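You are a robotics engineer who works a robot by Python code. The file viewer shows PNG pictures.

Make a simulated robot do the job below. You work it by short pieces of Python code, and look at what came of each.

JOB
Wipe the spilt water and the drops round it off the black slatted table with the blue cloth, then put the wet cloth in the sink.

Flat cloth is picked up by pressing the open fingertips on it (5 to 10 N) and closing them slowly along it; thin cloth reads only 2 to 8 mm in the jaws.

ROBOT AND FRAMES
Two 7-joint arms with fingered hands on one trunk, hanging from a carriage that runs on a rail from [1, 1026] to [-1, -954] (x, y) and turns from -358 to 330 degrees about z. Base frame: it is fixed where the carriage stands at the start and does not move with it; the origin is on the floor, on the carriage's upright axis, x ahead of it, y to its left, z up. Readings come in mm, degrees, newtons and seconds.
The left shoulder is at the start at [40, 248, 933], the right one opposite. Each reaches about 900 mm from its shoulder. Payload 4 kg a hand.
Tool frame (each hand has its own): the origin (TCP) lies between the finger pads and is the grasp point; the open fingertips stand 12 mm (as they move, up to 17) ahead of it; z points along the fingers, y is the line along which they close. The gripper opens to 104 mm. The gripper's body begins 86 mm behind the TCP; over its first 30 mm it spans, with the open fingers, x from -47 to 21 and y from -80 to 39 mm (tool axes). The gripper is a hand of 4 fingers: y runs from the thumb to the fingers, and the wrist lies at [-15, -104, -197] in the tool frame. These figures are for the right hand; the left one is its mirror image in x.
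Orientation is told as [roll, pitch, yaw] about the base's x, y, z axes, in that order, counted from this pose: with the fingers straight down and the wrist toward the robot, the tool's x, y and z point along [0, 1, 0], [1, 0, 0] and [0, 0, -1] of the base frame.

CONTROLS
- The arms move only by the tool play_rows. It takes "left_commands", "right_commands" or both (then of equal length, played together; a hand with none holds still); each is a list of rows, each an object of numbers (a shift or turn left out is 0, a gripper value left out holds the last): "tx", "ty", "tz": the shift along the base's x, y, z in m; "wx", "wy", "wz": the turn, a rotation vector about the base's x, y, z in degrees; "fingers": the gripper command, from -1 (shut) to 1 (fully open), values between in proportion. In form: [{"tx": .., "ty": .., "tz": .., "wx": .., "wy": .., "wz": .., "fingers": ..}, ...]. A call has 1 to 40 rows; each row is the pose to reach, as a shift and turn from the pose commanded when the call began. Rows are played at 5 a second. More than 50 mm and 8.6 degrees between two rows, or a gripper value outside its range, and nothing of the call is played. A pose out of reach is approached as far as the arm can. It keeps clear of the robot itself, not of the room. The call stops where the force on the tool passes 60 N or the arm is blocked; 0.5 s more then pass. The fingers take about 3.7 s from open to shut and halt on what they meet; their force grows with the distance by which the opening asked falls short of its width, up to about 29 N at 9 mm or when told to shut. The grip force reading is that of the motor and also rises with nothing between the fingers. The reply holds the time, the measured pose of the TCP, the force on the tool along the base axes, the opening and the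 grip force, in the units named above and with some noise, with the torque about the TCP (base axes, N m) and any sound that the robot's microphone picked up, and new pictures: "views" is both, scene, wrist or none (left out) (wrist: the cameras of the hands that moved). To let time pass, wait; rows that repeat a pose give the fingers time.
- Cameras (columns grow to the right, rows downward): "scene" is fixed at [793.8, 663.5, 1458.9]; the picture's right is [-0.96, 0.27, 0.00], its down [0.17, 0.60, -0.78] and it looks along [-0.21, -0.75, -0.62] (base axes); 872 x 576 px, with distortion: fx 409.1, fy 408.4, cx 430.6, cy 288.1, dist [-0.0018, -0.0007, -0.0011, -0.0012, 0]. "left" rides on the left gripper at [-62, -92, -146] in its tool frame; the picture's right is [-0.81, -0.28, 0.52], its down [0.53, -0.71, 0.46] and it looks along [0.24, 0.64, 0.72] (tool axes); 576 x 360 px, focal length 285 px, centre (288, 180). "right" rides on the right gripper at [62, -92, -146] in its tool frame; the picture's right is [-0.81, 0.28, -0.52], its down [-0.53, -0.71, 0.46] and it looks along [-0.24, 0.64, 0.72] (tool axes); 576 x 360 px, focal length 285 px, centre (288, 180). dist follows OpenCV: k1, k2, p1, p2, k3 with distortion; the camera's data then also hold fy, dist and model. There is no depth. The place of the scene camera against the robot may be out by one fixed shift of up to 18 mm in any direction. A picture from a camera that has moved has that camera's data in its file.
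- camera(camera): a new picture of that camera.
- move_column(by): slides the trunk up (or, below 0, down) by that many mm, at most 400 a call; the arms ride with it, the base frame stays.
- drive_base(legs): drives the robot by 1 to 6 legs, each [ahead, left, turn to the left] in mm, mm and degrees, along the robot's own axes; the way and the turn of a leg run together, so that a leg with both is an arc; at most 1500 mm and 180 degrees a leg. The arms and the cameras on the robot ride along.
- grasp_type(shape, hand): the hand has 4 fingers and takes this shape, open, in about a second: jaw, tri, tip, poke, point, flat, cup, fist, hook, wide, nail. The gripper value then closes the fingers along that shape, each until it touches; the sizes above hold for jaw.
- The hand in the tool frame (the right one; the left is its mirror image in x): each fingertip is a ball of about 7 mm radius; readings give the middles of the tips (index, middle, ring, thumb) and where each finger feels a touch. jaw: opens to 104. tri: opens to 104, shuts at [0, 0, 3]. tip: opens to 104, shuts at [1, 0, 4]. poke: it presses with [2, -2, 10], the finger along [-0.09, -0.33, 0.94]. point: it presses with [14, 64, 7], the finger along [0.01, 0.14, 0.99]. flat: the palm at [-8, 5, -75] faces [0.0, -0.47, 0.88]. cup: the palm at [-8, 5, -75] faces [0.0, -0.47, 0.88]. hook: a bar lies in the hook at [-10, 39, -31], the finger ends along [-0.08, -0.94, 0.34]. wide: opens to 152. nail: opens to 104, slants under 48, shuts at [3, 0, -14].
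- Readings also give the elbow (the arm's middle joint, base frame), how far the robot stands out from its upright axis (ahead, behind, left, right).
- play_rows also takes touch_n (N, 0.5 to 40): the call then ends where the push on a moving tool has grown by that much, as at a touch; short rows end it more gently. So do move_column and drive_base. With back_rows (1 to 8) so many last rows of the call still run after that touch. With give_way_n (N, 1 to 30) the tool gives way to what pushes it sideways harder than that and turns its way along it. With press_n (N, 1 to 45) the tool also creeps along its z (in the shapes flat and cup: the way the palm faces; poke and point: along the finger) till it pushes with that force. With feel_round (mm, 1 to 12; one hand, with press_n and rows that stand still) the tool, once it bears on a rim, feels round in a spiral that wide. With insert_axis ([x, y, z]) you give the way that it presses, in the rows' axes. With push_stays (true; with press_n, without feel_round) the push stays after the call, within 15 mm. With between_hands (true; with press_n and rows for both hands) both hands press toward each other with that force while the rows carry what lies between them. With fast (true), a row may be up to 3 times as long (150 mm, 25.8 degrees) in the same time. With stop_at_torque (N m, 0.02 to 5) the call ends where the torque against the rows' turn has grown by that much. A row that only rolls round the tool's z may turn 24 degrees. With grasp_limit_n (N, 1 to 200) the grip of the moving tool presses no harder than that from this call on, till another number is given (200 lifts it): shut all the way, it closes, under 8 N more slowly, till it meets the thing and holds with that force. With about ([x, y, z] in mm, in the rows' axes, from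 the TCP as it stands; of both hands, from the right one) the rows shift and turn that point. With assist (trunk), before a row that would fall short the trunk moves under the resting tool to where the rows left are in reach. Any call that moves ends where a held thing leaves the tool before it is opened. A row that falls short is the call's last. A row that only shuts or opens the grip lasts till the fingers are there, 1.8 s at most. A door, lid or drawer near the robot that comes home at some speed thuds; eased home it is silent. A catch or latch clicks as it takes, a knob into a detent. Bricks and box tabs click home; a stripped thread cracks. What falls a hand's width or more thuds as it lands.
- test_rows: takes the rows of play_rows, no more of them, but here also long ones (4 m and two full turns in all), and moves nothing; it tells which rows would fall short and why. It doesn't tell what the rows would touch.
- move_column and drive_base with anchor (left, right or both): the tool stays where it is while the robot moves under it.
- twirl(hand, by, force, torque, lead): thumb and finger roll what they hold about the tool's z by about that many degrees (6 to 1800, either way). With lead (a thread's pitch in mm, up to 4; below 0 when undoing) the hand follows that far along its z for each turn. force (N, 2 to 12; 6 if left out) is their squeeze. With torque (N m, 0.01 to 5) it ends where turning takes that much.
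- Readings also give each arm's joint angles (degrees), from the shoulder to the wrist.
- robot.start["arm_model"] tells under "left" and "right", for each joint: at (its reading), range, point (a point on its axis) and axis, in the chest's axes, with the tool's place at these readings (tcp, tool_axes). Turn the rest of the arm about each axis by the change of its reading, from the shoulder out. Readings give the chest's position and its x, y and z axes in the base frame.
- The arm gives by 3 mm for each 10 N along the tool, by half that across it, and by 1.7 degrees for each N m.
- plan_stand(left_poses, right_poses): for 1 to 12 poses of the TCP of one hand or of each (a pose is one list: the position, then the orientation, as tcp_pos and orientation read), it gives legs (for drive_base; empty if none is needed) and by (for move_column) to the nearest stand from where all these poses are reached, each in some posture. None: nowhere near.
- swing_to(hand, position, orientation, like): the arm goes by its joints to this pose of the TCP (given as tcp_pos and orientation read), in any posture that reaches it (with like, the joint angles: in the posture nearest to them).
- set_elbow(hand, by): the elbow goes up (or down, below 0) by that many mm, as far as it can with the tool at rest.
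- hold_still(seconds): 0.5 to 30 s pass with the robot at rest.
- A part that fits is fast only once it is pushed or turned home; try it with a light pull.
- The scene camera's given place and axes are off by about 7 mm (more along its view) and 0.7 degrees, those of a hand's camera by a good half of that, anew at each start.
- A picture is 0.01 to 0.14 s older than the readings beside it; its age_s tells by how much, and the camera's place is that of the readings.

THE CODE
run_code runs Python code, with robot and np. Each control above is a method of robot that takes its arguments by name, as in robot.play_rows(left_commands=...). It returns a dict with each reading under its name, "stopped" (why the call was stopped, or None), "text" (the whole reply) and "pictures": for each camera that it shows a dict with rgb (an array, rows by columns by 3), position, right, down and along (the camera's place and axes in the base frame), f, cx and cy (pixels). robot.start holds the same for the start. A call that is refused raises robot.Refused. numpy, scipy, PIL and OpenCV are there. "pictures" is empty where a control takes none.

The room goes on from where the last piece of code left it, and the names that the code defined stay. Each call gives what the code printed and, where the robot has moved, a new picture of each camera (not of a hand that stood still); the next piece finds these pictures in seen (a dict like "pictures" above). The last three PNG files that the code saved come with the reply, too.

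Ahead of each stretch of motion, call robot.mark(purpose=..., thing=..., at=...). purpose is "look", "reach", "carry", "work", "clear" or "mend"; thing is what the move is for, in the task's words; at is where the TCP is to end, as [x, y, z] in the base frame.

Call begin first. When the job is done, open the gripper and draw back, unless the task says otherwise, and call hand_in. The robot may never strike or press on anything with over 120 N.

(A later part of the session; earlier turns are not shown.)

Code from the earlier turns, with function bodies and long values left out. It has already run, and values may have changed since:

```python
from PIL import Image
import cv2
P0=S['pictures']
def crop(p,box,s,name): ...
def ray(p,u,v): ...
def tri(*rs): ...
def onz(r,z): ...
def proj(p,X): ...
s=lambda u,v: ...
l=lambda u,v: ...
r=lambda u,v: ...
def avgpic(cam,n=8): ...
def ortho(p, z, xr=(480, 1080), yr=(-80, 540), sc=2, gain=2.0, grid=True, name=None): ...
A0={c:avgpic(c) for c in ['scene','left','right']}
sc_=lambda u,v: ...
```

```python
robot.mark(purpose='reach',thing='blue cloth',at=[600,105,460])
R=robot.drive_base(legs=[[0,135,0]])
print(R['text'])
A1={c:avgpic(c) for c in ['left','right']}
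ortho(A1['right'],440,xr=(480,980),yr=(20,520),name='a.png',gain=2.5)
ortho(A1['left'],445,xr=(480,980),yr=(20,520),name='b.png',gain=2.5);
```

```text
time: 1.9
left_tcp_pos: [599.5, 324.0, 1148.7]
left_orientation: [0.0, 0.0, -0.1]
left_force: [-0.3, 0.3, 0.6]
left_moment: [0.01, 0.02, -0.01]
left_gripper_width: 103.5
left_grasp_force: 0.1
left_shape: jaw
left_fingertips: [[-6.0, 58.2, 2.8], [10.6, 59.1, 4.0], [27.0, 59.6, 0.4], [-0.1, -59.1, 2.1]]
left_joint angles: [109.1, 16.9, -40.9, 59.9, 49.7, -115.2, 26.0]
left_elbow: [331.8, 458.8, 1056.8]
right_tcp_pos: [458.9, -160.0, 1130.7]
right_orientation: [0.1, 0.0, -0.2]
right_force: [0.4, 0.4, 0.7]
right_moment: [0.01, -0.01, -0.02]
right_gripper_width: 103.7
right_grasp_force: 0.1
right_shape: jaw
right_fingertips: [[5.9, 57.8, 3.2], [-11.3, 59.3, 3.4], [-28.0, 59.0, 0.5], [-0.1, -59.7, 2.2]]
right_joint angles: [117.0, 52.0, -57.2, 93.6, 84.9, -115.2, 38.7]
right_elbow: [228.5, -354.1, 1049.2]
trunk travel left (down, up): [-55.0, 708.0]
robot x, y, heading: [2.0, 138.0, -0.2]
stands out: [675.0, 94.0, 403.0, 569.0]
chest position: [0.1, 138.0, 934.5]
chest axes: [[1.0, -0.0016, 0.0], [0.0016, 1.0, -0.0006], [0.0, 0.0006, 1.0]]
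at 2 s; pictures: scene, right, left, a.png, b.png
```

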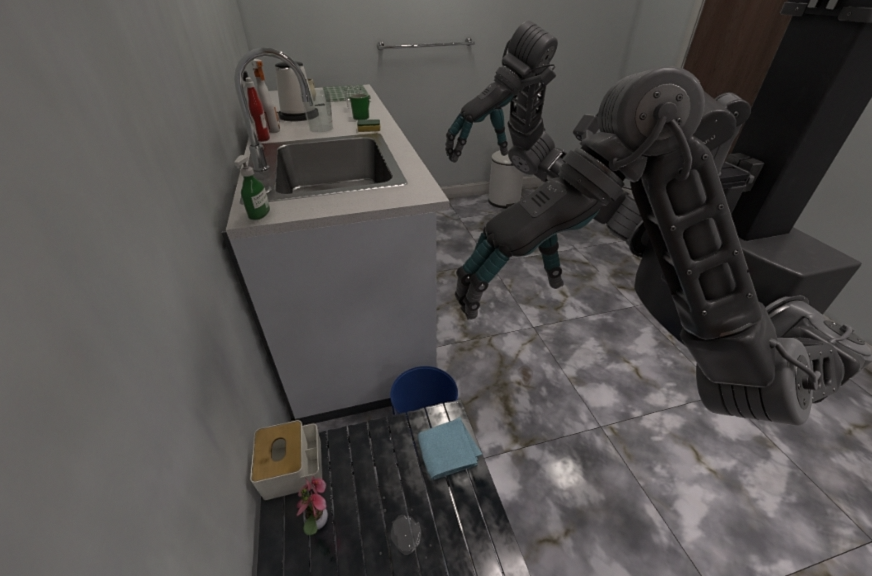

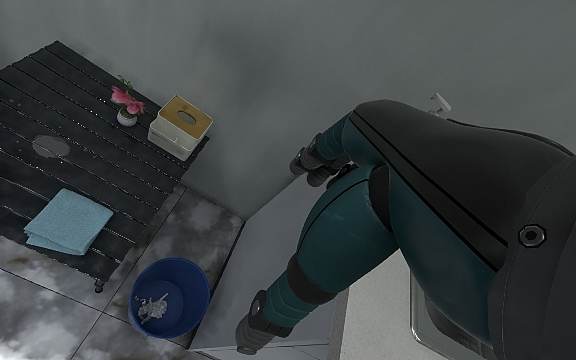

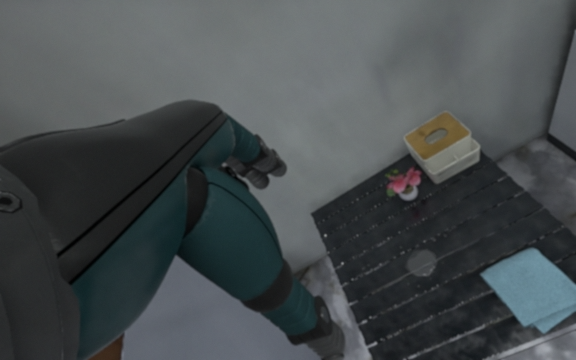

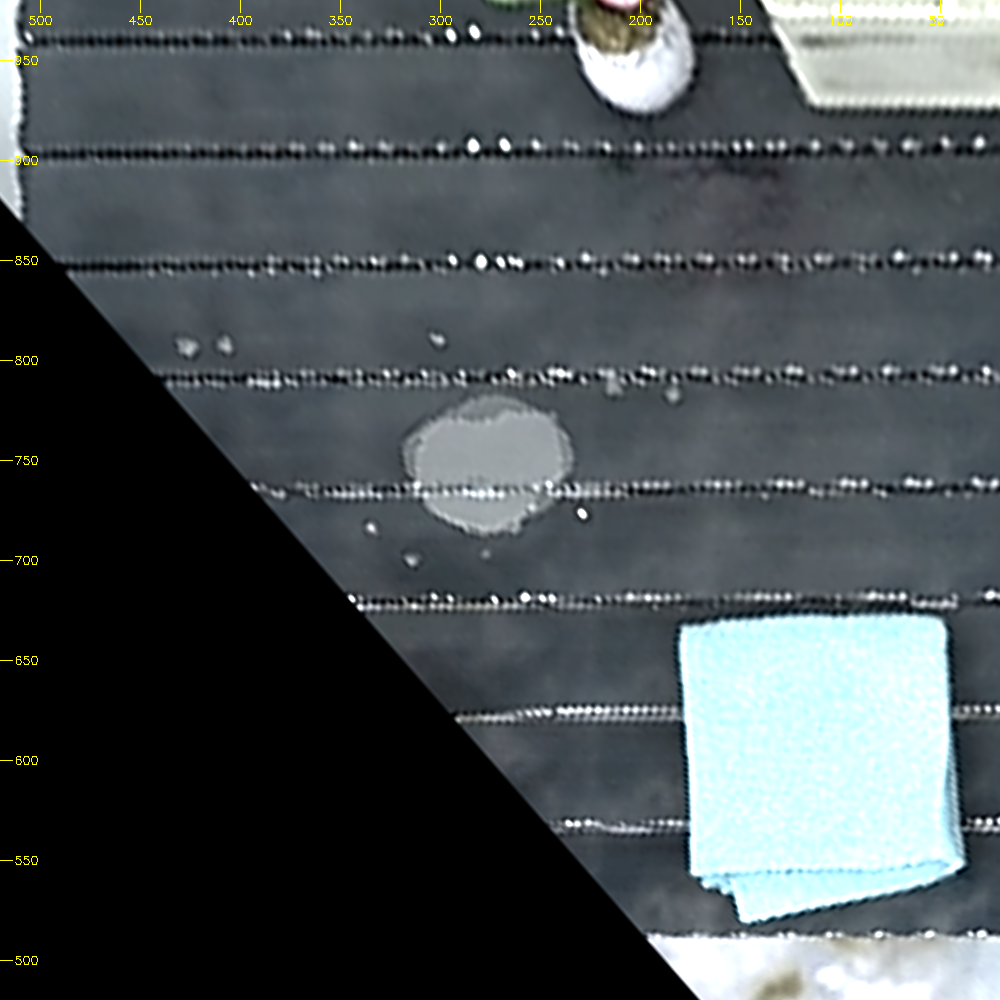

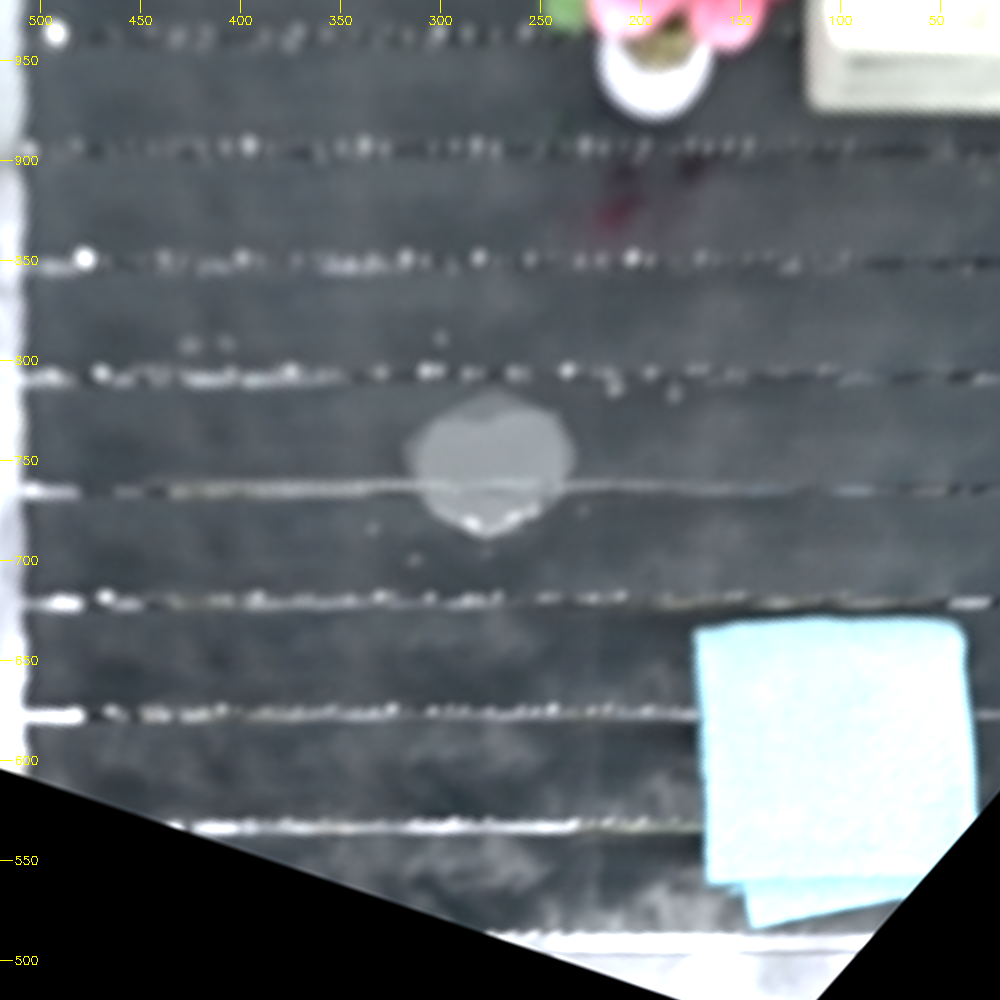

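```python
from scipy.spatial.transform import Rotation as Rot
drops=np.array([(807,426),(807,407),(810,301),(785,213),(782,183),(723,229),(703,277),(700,314),(716,334)],float)
R=robot.drive_base(legs=[[0,0,-52]])
def show(R,h='left'):
    print('t',R['time'],'stopped',R['stopped'])
    for ln in R['text'].split('\n'):
        if not ln.startswith('right') and not ln.startswith('time'): print(ln)
show(R)
def rot(o): return Rot.from_euler('xyz',o,degrees=True)
def row(R,p,o=None,f=None):
    d=(np.array(p,float)-np.array(R['left_tcp_pos']))/1000
    q=dict(tx=float(d[0]),ty=float(d[1]),tz=float(d[2]))
    if o is not None:
        w=(rot(o)*rot(R['left_orientation']).inv()).as_rotvec(degrees=True); q.update(wx=float(w[0]),wy=float(w[1]),wz=float(w[2]))
    if f is not None: q['fingers']=float(f)
    return q
T=[[600,100,560],[600,100,455],[720,200,452],[710,350,452],[810,440,452],[820,300,452],[790,160,452]]
print(robot.test_rows(left_commands=[row(R,p,[0,0,0]) for p in T])['text'])
A2={c:avgpic(c,4) for c in ['left','right']}
```

```text
t 4.5 stopped None
left_tcp_pos: [516.9, -216.2, 1149.9]
left_orientation: [0.2, 0.1, -51.6]
left_force: [1.0, -0.5, -0.7]
left_moment: [0.01, -0.03, 0.02]
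left_gripper_width: 103.5
left_grasp_force: 0.1
left_shape: jaw
left_fingertips: [[-6.0, 58.2, 2.8], [10.6, 59.1, 4.0], [27.0, 59.6, 0.4], [-0.1, -59.1, 2.1]]
left_joint angles: [109.2, 16.8, -40.9, 59.9, 49.7, -115.2, 25.9]
left_elbow: [459.3, 78.2, 1062.5]
trunk travel left (down, up): [-55.0, 708.0]
robot x, y, heading: [0.7, 137.9, -51.7]
stands out: [675.0, 94.0, 403.0, 569.0]
chest position: [-0.0, 138.6, 933.5]
chest axes: [[0.6209, -0.7839, -0.0001], [0.7839, 0.6209, -0.0004], [0.0004, 0.0002, 1.0]]
every row is in reach
left fingertips at the last pose, as now bent (base frame): [[849.0, 155.0, 449.0], [850.0, 172.0, 448.0], [851.0, 189.0, 452.0], [732.0, 161.0, 450.0]]
at 4 s; pictures: scene, right, left
```

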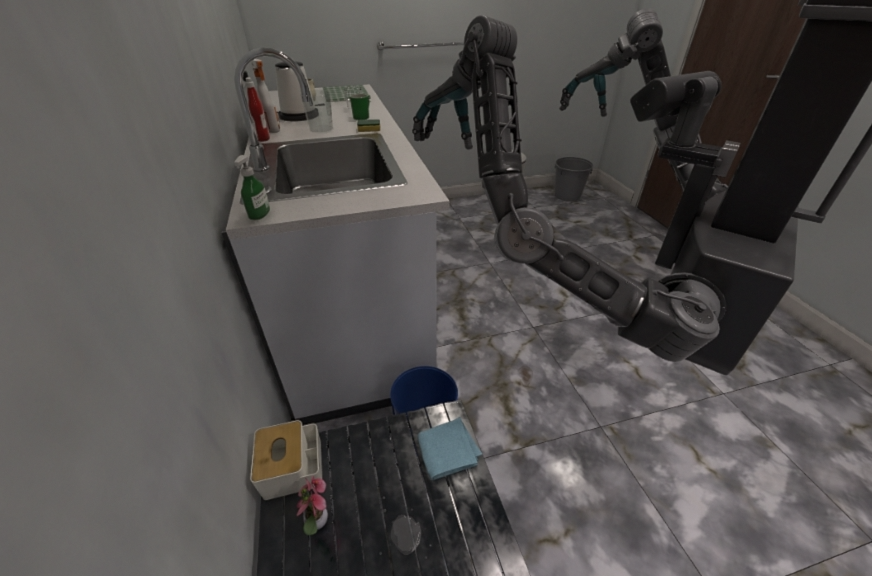

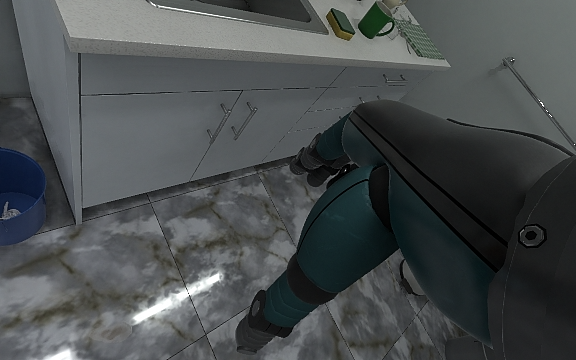

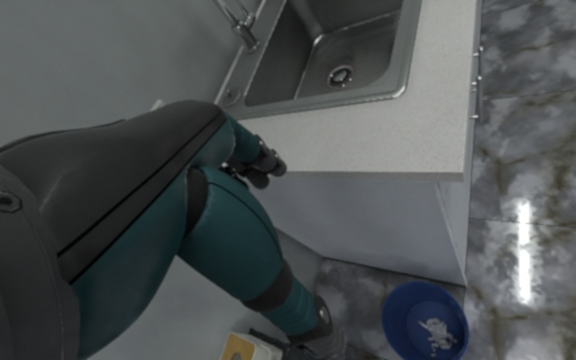

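```python
def path(R,pts,o=None,f0=None,f1=None,step=40,ease=True,smooth=True):
    p0=np.array(R['left_tcp_pos']); P=np.vstack([p0,np.array(pts,float)])
    if smooth:
        for _ in range(4):
            if len(P)>2:
                Q=[P[0]]
                for a,b in zip(P[:-1],P[1:]): Q+= [.75*a+.25*b,.25*a+.75*b]
                P=np.array(Q+[P[-1]])
    L=np.r_[0,np.cumsum(np.linalg.norm(np.diff(P,axis=0),axis=1))]
    w=np.zeros(3) if o is None else (rot(o)*rot(R['left_orientation']).inv()).as_rotvec(degrees=True)
    n=int(np.ceil(max(L[-1]/step,np.linalg.norm(w)/7.5,1)))
    v=np.r_[.35,.7,np.ones(max(n-2,0)),.7,.35] if ease else np.ones(n)
    ts=np.cumsum(v)/v.sum(); rows=[]
    for t in ts:
        p=np.array([np.interp(t*L[-1],L,P[:,i]) for i in range(3)]); d=(p-p0)/1000
        q=dict(tx=d[0],ty=d[1],tz=d[2],wx=w[0]*t,wy=w[1]*t,wz=w[2]*t)
        if f1 is not None: q['fingers']=f0+(f1-f0)*t
        rows.append({k:float(x) for k,x in q.items()})
    return rows
robot.mark(purpose='reach',thing='blue cloth',at=[602,100,505])
rows=path(R,[[595,80,800],[602,100,505]],[0,0,0],1,0.62,step=45)
print(len(rows),robot.test_rows(left_commands=rows)['text'])
R=robot.play_rows(left_commands=rows,views='both'); show(R)
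crop(R['pictures']['scene'],(300,300,630,576),3,'a.png')
```

```text
19 every row is in reach
left fingertips at the last pose, as now bent (base frame): [[661.0, 95.0, 502.0], [662.0, 112.0, 501.0], [663.0, 129.0, 505.0], [544.0, 101.0, 503.0]]
t 8.7 stopped None
left_tcp_pos: [604.7, 99.3, 504.9]
left_orientation: [-0.1, 0.1, 0.1]
left_force: [-0.1, 0.6, 0.3]
left_moment: [0.0, 0.03, 0.02]
left_gripper_width: 81.9
left_grasp_force: 0.0
left_shape: jaw
left_fingertips: [[-6.3, 48.2, 3.6], [10.5, 50.7, 3.6], [26.9, 49.9, 0.6], [0.5, -51.2, 2.3]]
left_joint angles: [59.0, 82.5, -98.1, 119.9, 25.0, -69.5, 114.1]
left_elbow: [504.2, 414.0, 895.4]
left joints allow a turn about the tool's z of: [60.0, -90.0]
trunk travel left (down, up): [-55.0, 708.0]
robot x, y, heading: [0.7, 137.9, -51.7]
stands out: [535.0, 94.0, 636.0, 568.0]
chest position: [0.4, 138.8, 933.8]
chest axes: [[0.621, -0.7838, 0.0], [0.7838, 0.621, -0.0001], [0.0, 0.0, 1.0]]
at 9 s; pictures: scene, left, a.png
```

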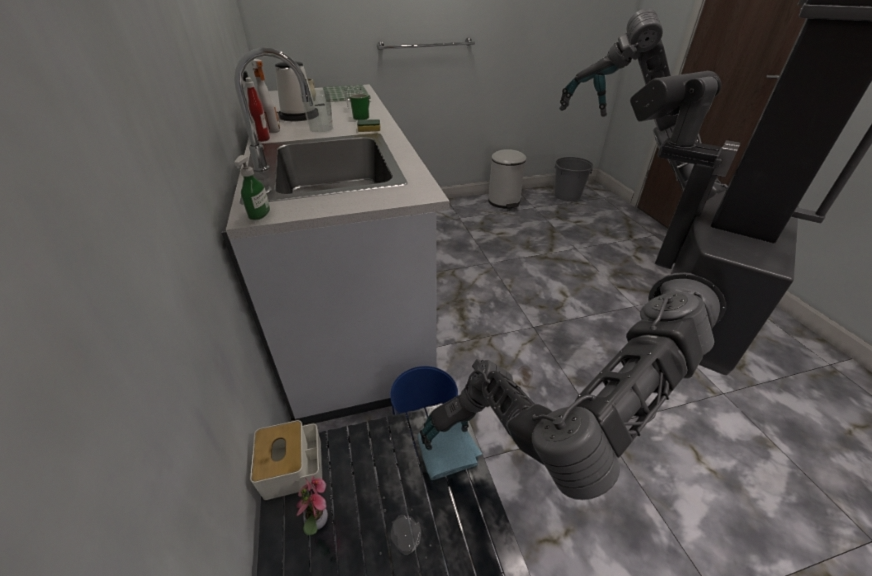

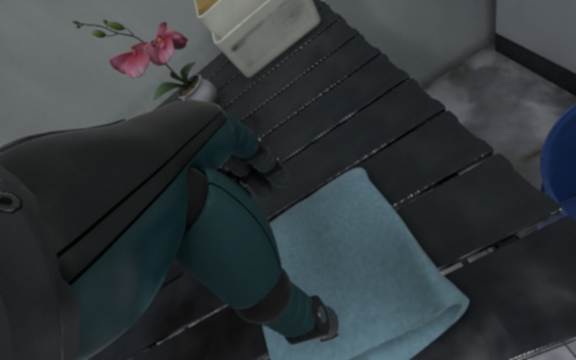

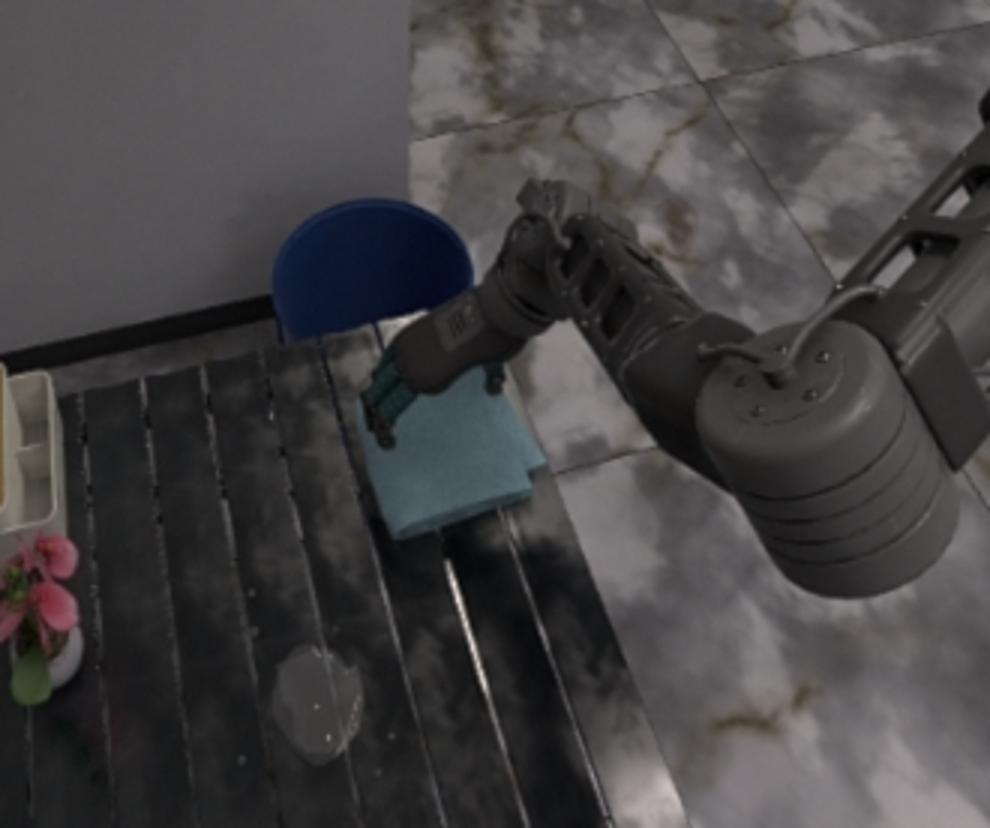

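```python
pl=R['pictures']['left']
print(tri(ray(pl,361,167),l(828,617)),tri(ray(pl,361,167),s(755,215)),tri(ray(pl,361,167),r(247,742)))
print(tri(ray(pl,469,301),l(1012,822)),tri(ray(pl,469,301),s(922,152)),tri(ray(pl,469,301),r(100,907)))
ortho(pl,440,xr=(480,980),yr=(-100,400),name='a.png',gain=2.5);
```

```text
(array([666.8,  41. , 438.6]), [0.7, 0.7]) (array([659.3,  43. , 445. ]), [3.8, 3.8]) (array([661.8,  43.6, 452.4]), [5.1, 5.1])
(array([540.6,  29.9, 440.6]), [0.4, 0.4]) (array([535.9,  32.3, 452.4]), [4.1, 4.1]) (array([538.9,  30.2, 471.7]), [2.2, 2.2])
at 9 s; pictures: a.png
```

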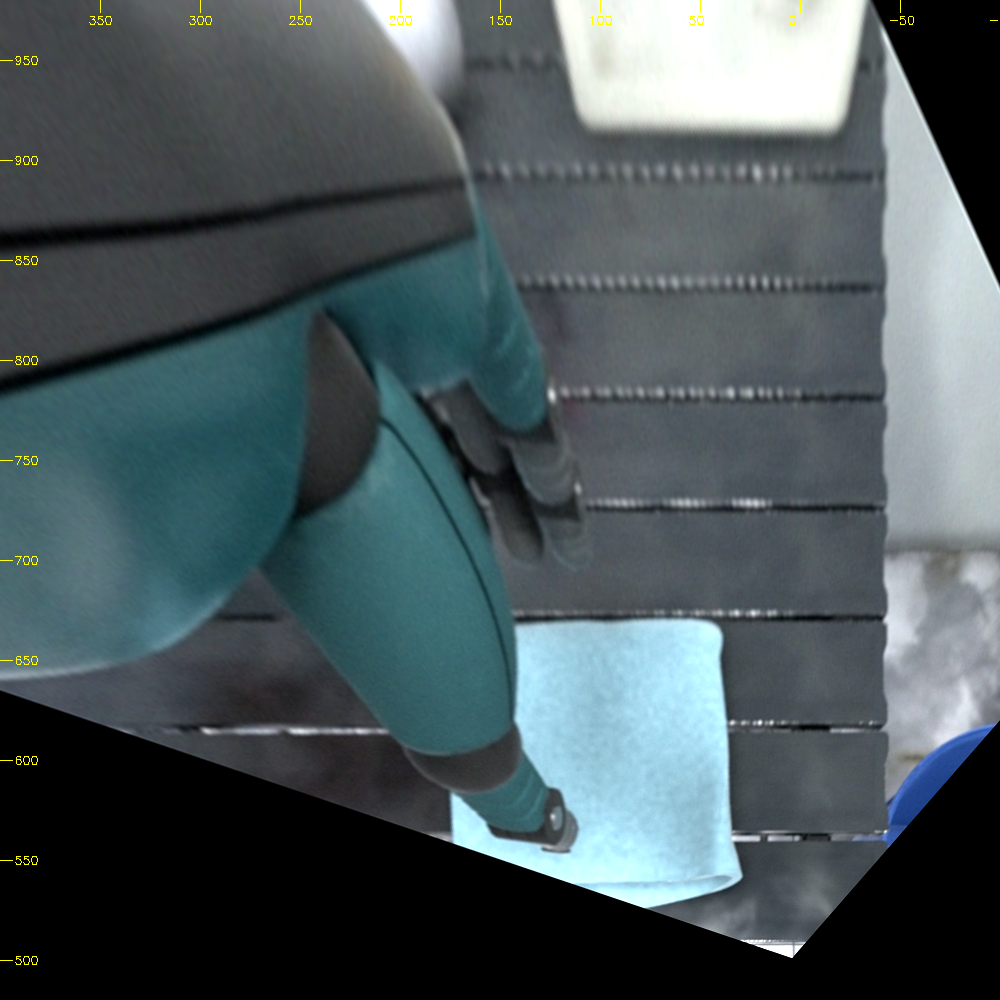

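```python
robot.mark(purpose='reach',thing='blue cloth',at=[601,100,448])
rows=[row(R,[601,100,z],[0,0,0]) for z in (485,470,460,455,450,445,440,435)]
R=robot.play_rows(left_commands=rows,touch_n=3,views='both'); show(R)
crop(R['pictures']['scene'],(380,370,530,500),6,'a.png')
```

```text
t 11.8 stopped stopped in row 7 (left hand): the force on the tool changed by as much as was asked; the commanded pose now lies on the row's line, as far along as the tool got
left_tcp_pos: [600.6, 101.6, 452.2]
left_orientation: [0.0, 0.0, 0.0]
left_force: [0.0, -0.4, 3.2]
left_moment: [0.04, -0.05, 0.0]
left_gripper_width: 85.9
left_grasp_force: 0.1
left_shape: jaw
left_fingertips: [[-6.3, 48.2, 3.6], [10.5, 50.7, 3.6], [26.9, 49.9, 0.6], [-0.1, -49.3, 3.6]]
left_joint angles: [53.7, 77.1, -99.5, 113.6, 19.7, -66.6, 119.7]
left_elbow: [512.7, 391.8, 867.8]
left joints allow a turn about the tool's z of: [60.0, -90.0]
trunk travel left (down, up): [-56.0, 707.0]
robot x, y, heading: [0.7, 137.9, -51.7]
stands out: [535.0, 94.0, 629.0, 568.0]
chest position: [1.5, 138.1, 934.2]
chest axes: [[0.621, -0.7838, 0.0002], [0.7838, 0.621, 0.0002], [-0.0003, 0.0001, 1.0]]
stopped in row 7 (left hand): the force on the tool changed by as much as was asked; the commanded pose now lies on the row's line, as far along as the tool got
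at 12 s; pictures: scene, left, a.png
```

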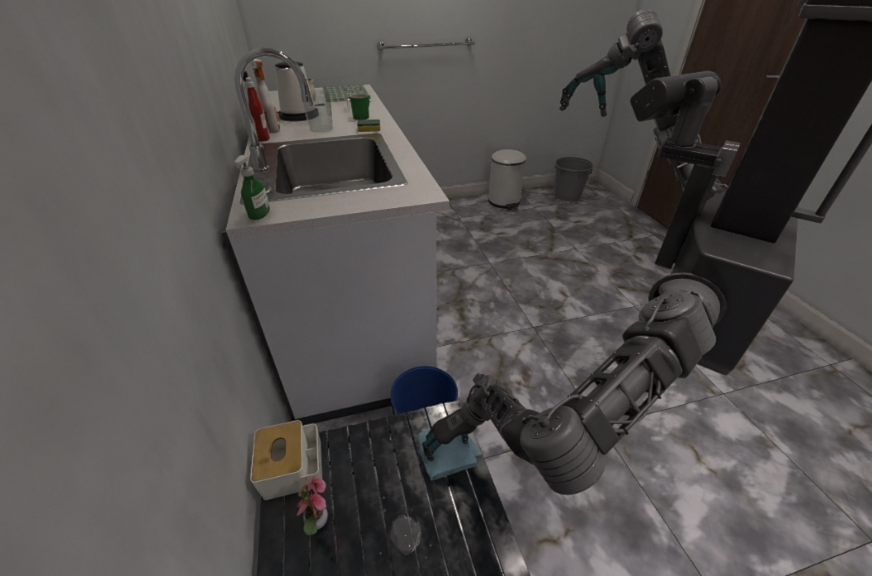

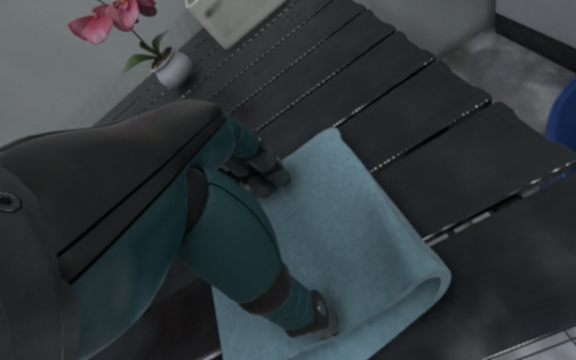

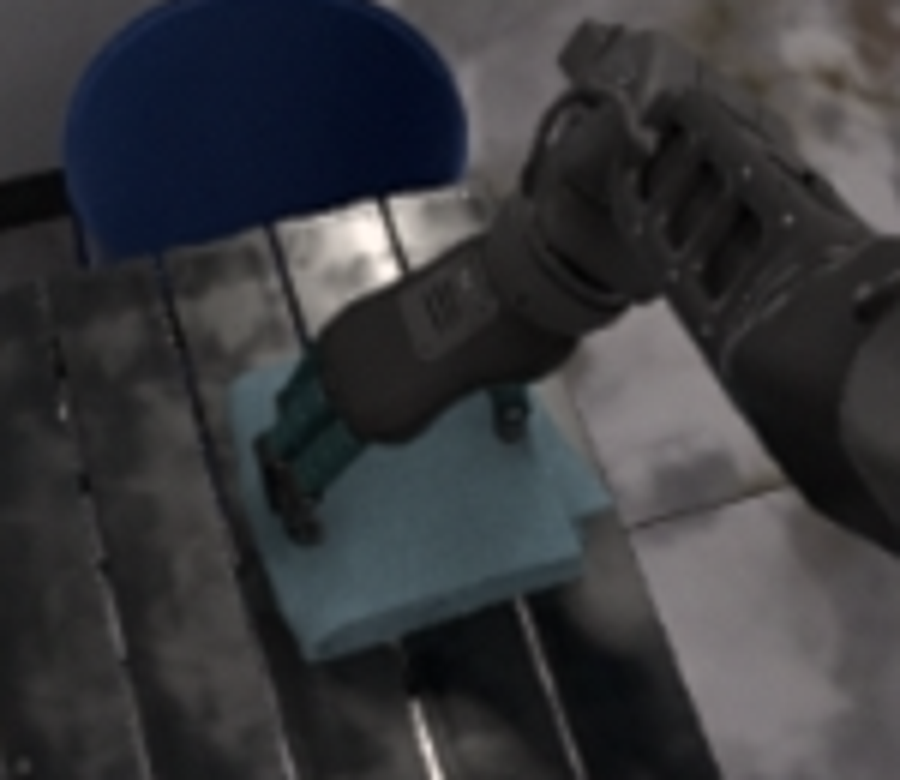

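```python
def wipe(R,pts,step=12,n=7,**kw):
    z=R['left_tcp_pos'][2]
    rows=path(R,[[p[0],p[1],z] for p in pts],step=step)
    return robot.play_rows(left_commands=rows,press_n=n,views='both',**kw)
robot.mark(purpose='work',thing='wipe the spilt water with the blue cloth',at=[650,118,450])
R=wipe(R,[[650,118]],step=8); show(R)
crop(R['pictures']['scene'],(350,390,520,570),5,'a.png')
```

```text
t 13.9 stopped None
left_tcp_pos: [648.9, 115.9, 450.1]
left_orientation: [-0.1, 0.0, -0.1]
left_force: [-1.8, -1.3, 7.3]
left_moment: [0.0, -0.04, 0.0]
left_gripper_width: 86.6
left_grasp_force: 0.1
left_shape: jaw
left_fingertips: [[-6.3, 48.2, 3.6], [11.2, 48.7, 4.1], [26.9, 49.9, 0.6], [0.2, -49.4, 3.4]]
left_joint angles: [53.7, 78.8, -98.0, 107.0, 22.0, -59.3, 114.8]
left_elbow: [511.2, 397.5, 875.8]
left joints allow a turn about the tool's z of: [50.0, -100.0]
trunk travel left (down, up): [-56.0, 707.0]
robot x, y, heading: [0.7, 137.9, -51.7]
stands out: [535.0, 94.0, 629.0, 568.0]
chest position: [1.4, 138.1, 934.3]
chest axes: [[0.621, -0.7838, 0.0002], [0.7838, 0.621, 0.0001], [-0.0002, 0.0001, 1.0]]
at 14 s; pictures: scene, left, a.png
```

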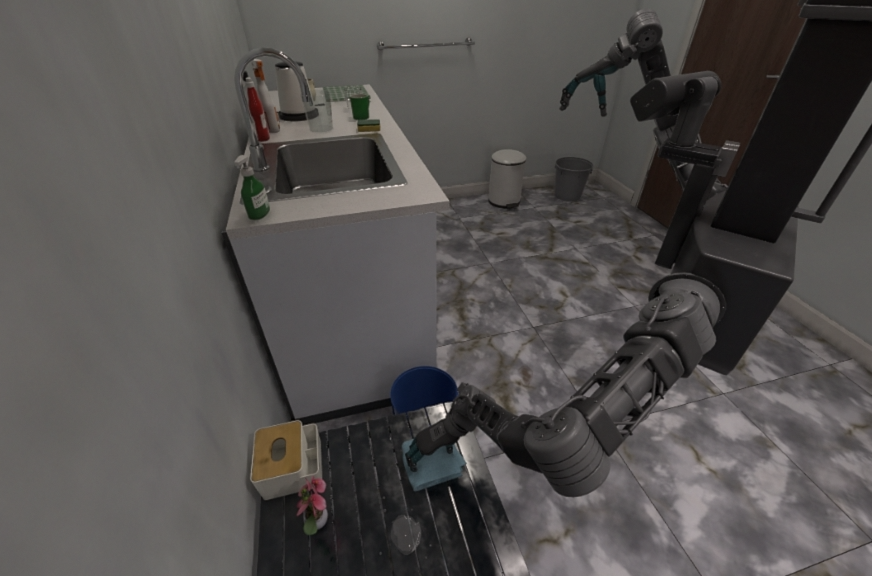

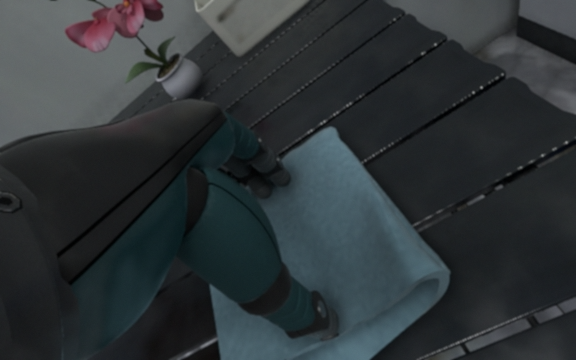

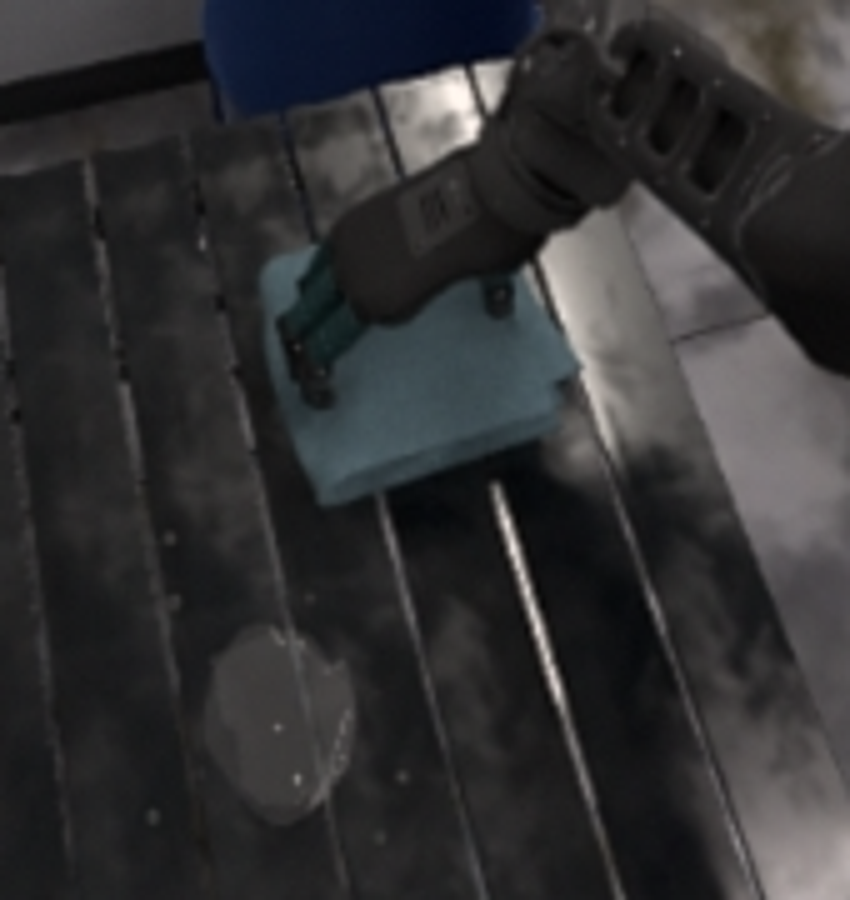

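```python
robot.mark(purpose='work',thing='wipe the spilt water and drops with the blue cloth',at=[795,432,450])
R=wipe(R,[[738,145],[738,220],[736,330],[745,410],[795,432]],step=11.5); show(R)
crop(R['pictures']['scene'],(310,406,520,576),5,'a.png')
ortho(avgpic('left',6),432,xr=(560,960),yr=(100,500),name='b.png',gain=2.5);
```

```text
t 21.8 stopped None
left_tcp_pos: [796.4, 434.7, 449.1]
left_orientation: [-0.2, 0.0, 0.0]
left_force: [-2.3, -1.5, 6.0]
left_moment: [-0.04, -0.01, -0.02]
left_gripper_width: 52.9
left_grasp_force: 0.3
left_shape: jaw
left_fingertips: [[-5.5, 31.4, 2.7], [10.7, 32.1, 2.8], [27.2, 28.3, 0.7], [0.1, -36.4, 3.4]]
left_joint angles: [39.3, 94.1, -101.5, 72.0, 17.2, -6.4, 116.2]
left_elbow: [477.8, 463.5, 923.1]
left joints allow a turn about the tool's z of: [0.0, -110.0]
trunk travel left (down, up): [-56.0, 707.0]
robot x, y, heading: [0.7, 137.9, -51.7]
stands out: [535.0, 94.0, 876.0, 568.0]
chest position: [1.4, 138.2, 934.3]
chest axes: [[0.621, -0.7838, 0.0001], [0.7838, 0.621, 0.0002], [-0.0002, 0.0, 1.0]]
at 22 s; pictures: scene, left, a.png, b.png
```

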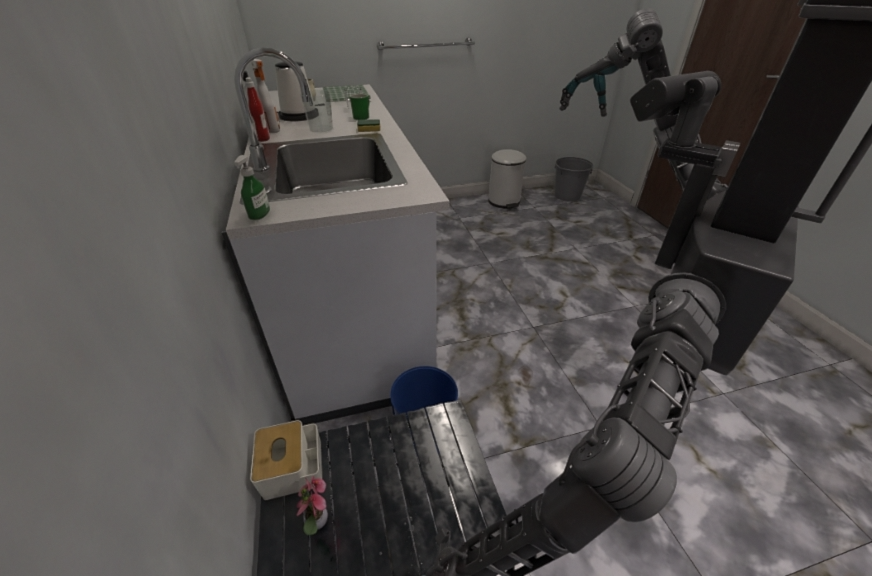

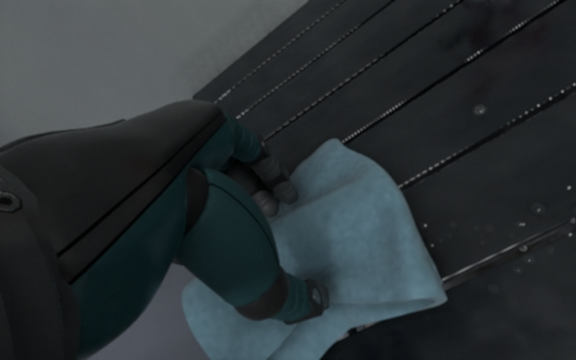

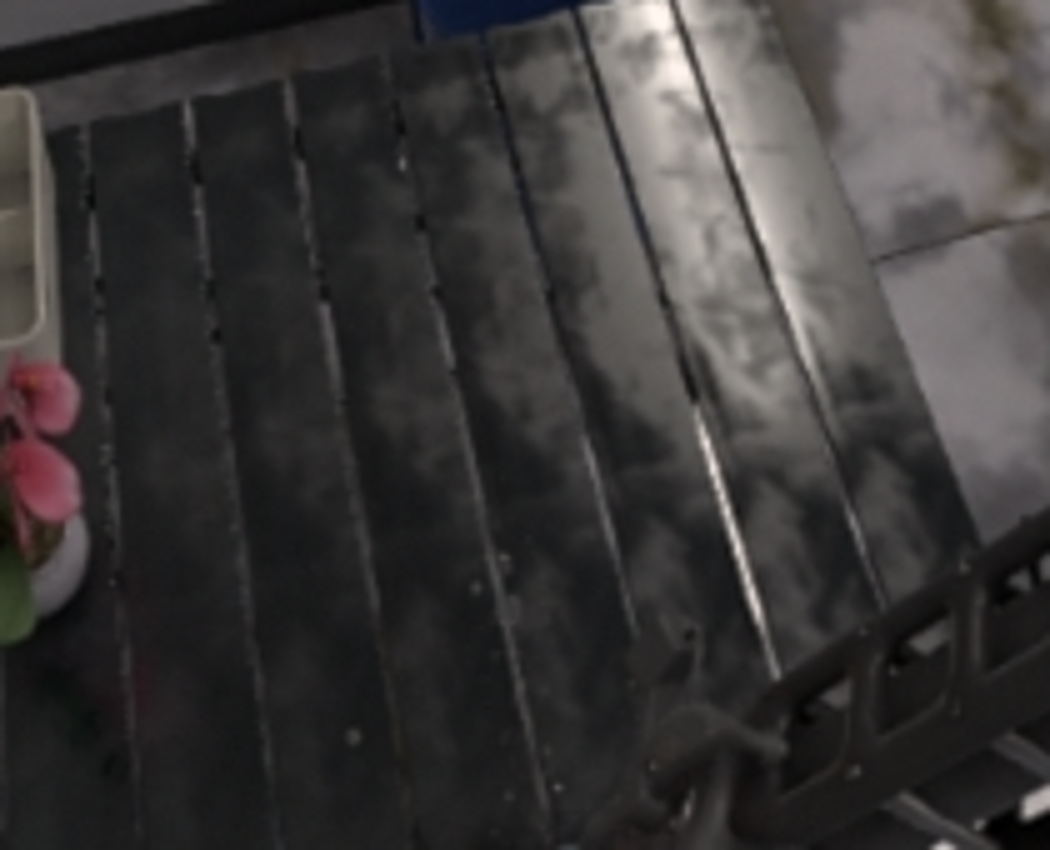

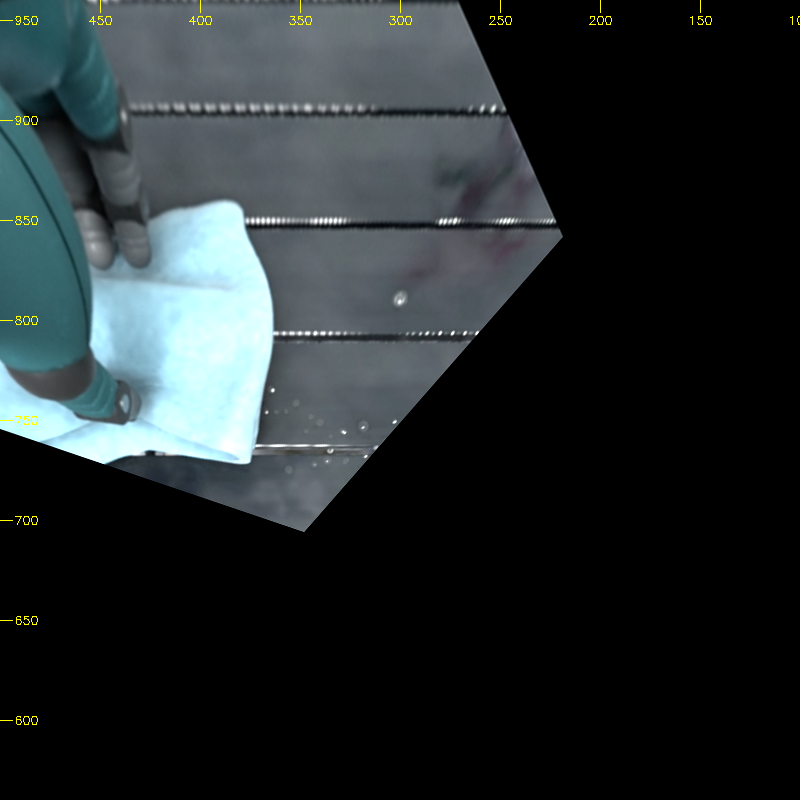

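```python
ps=avgpic('scene',10); pl=avgpic('left',6)
ortho(ps,434,xr=(620,880),yr=(130,400),sc=4,name='a.png',gain=3)
Image.fromarray(np.clip(pl['rgb']*2,0,255).astype(np.uint8)).resize((1440,900),Image.BICUBIC).save('b.png')
```

```text
at 22 s; pictures: a.png, b.png
```

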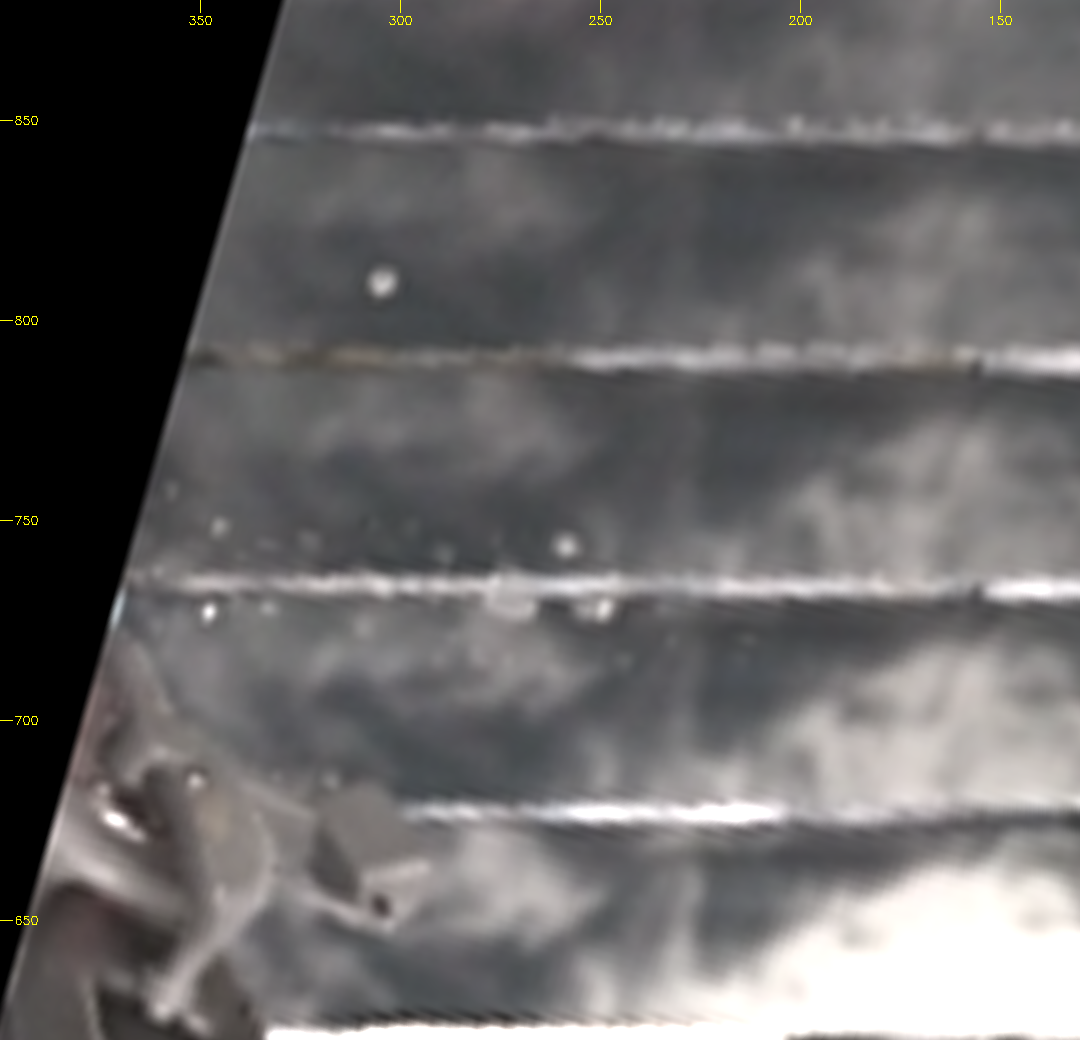

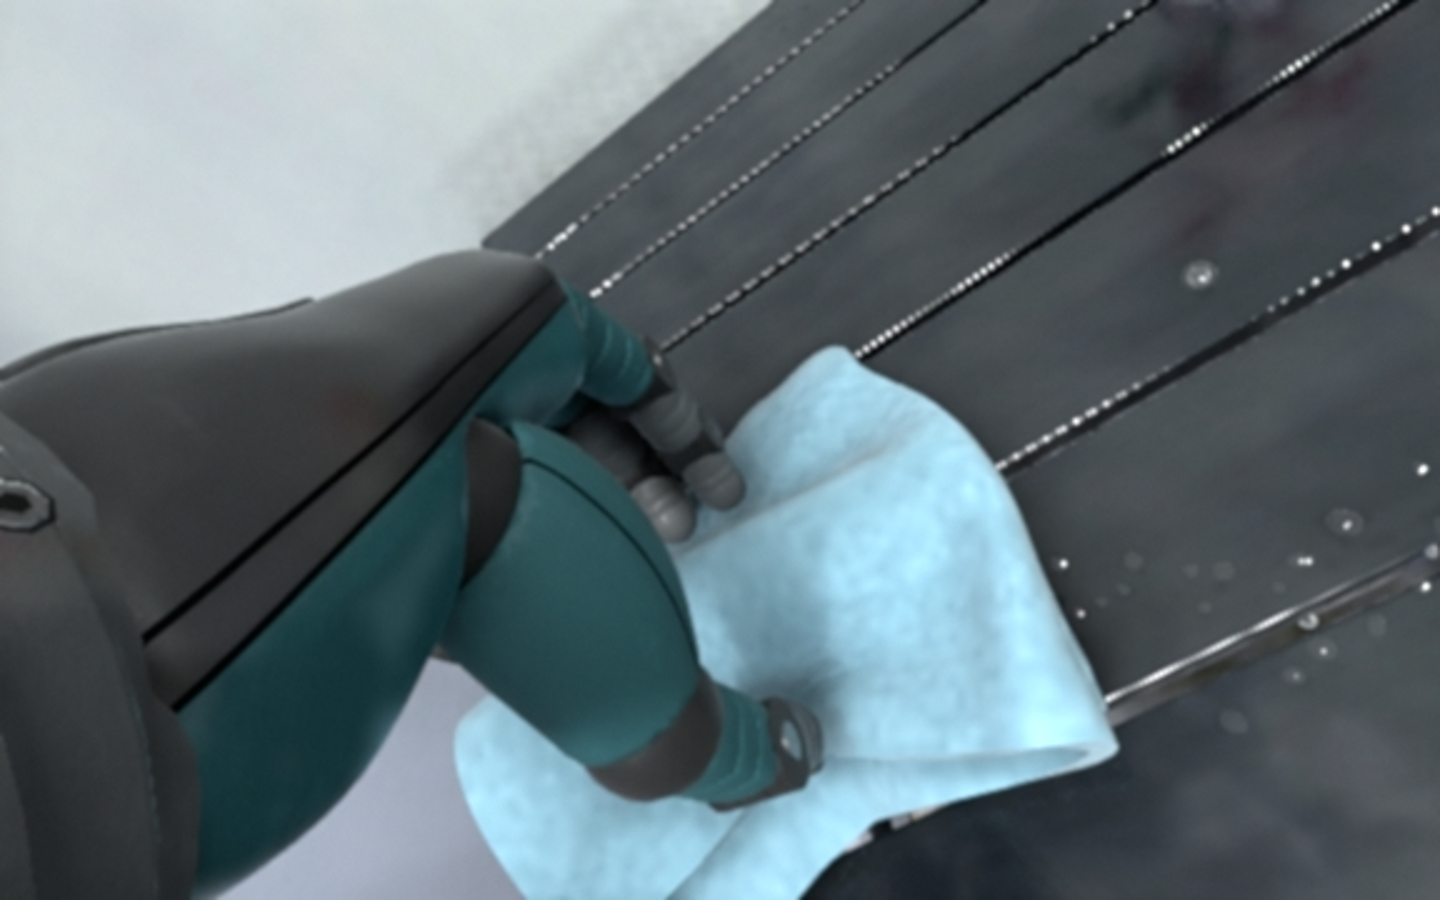

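```python
robot.mark(purpose='work',thing='wipe the remaining drops with the blue cloth',at=[764,195,449])
R=wipe(R,[[780,390],[776,300],[764,195]],step=10,n=8); show(R)
ps=avgpic('scene',10); pl=avgpic('left',6)
ortho(ps,434,xr=(620,880),yr=(130,400),sc=4,name='a.png',gain=3)
Image.fromarray(np.clip(pl['rgb']*2,0,255).astype(np.uint8)).resize((1440,900),Image.BICUBIC).save('b.png')
```

```text
t 27.6 stopped None
left_tcp_pos: [766.0, 197.8, 448.8]
left_orientation: [0.1, -0.5, 0.0]
left_force: [1.2, 2.5, 8.3]
left_moment: [0.03, -0.05, 0.03]
left_gripper_width: 45.3
left_grasp_force: 0.4
left_shape: jaw
left_fingertips: [[-6.2, 29.0, 3.5], [10.3, 28.8, 3.0], [26.2, 24.5, 0.7], [0.7, -30.3, 2.0]]
left_joint angles: [44.4, 82.4, -86.9, 88.1, 30.5, -40.3, 99.7]
left_elbow: [500.9, 417.7, 883.1]
left joints allow a turn about the tool's z of: [30.0, -120.0]
trunk travel left (down, up): [-56.0, 707.0]
robot x, y, heading: [0.7, 137.9, -51.7]
stands out: [535.0, 94.0, 705.0, 567.0]
chest position: [1.7, 139.4, 933.6]
chest axes: [[0.621, -0.7838, 0.0001], [0.7838, 0.621, 0.0011], [-0.0009, -0.0006, 1.0]]
at 28 s; pictures: scene, left, a.png, b.png
```

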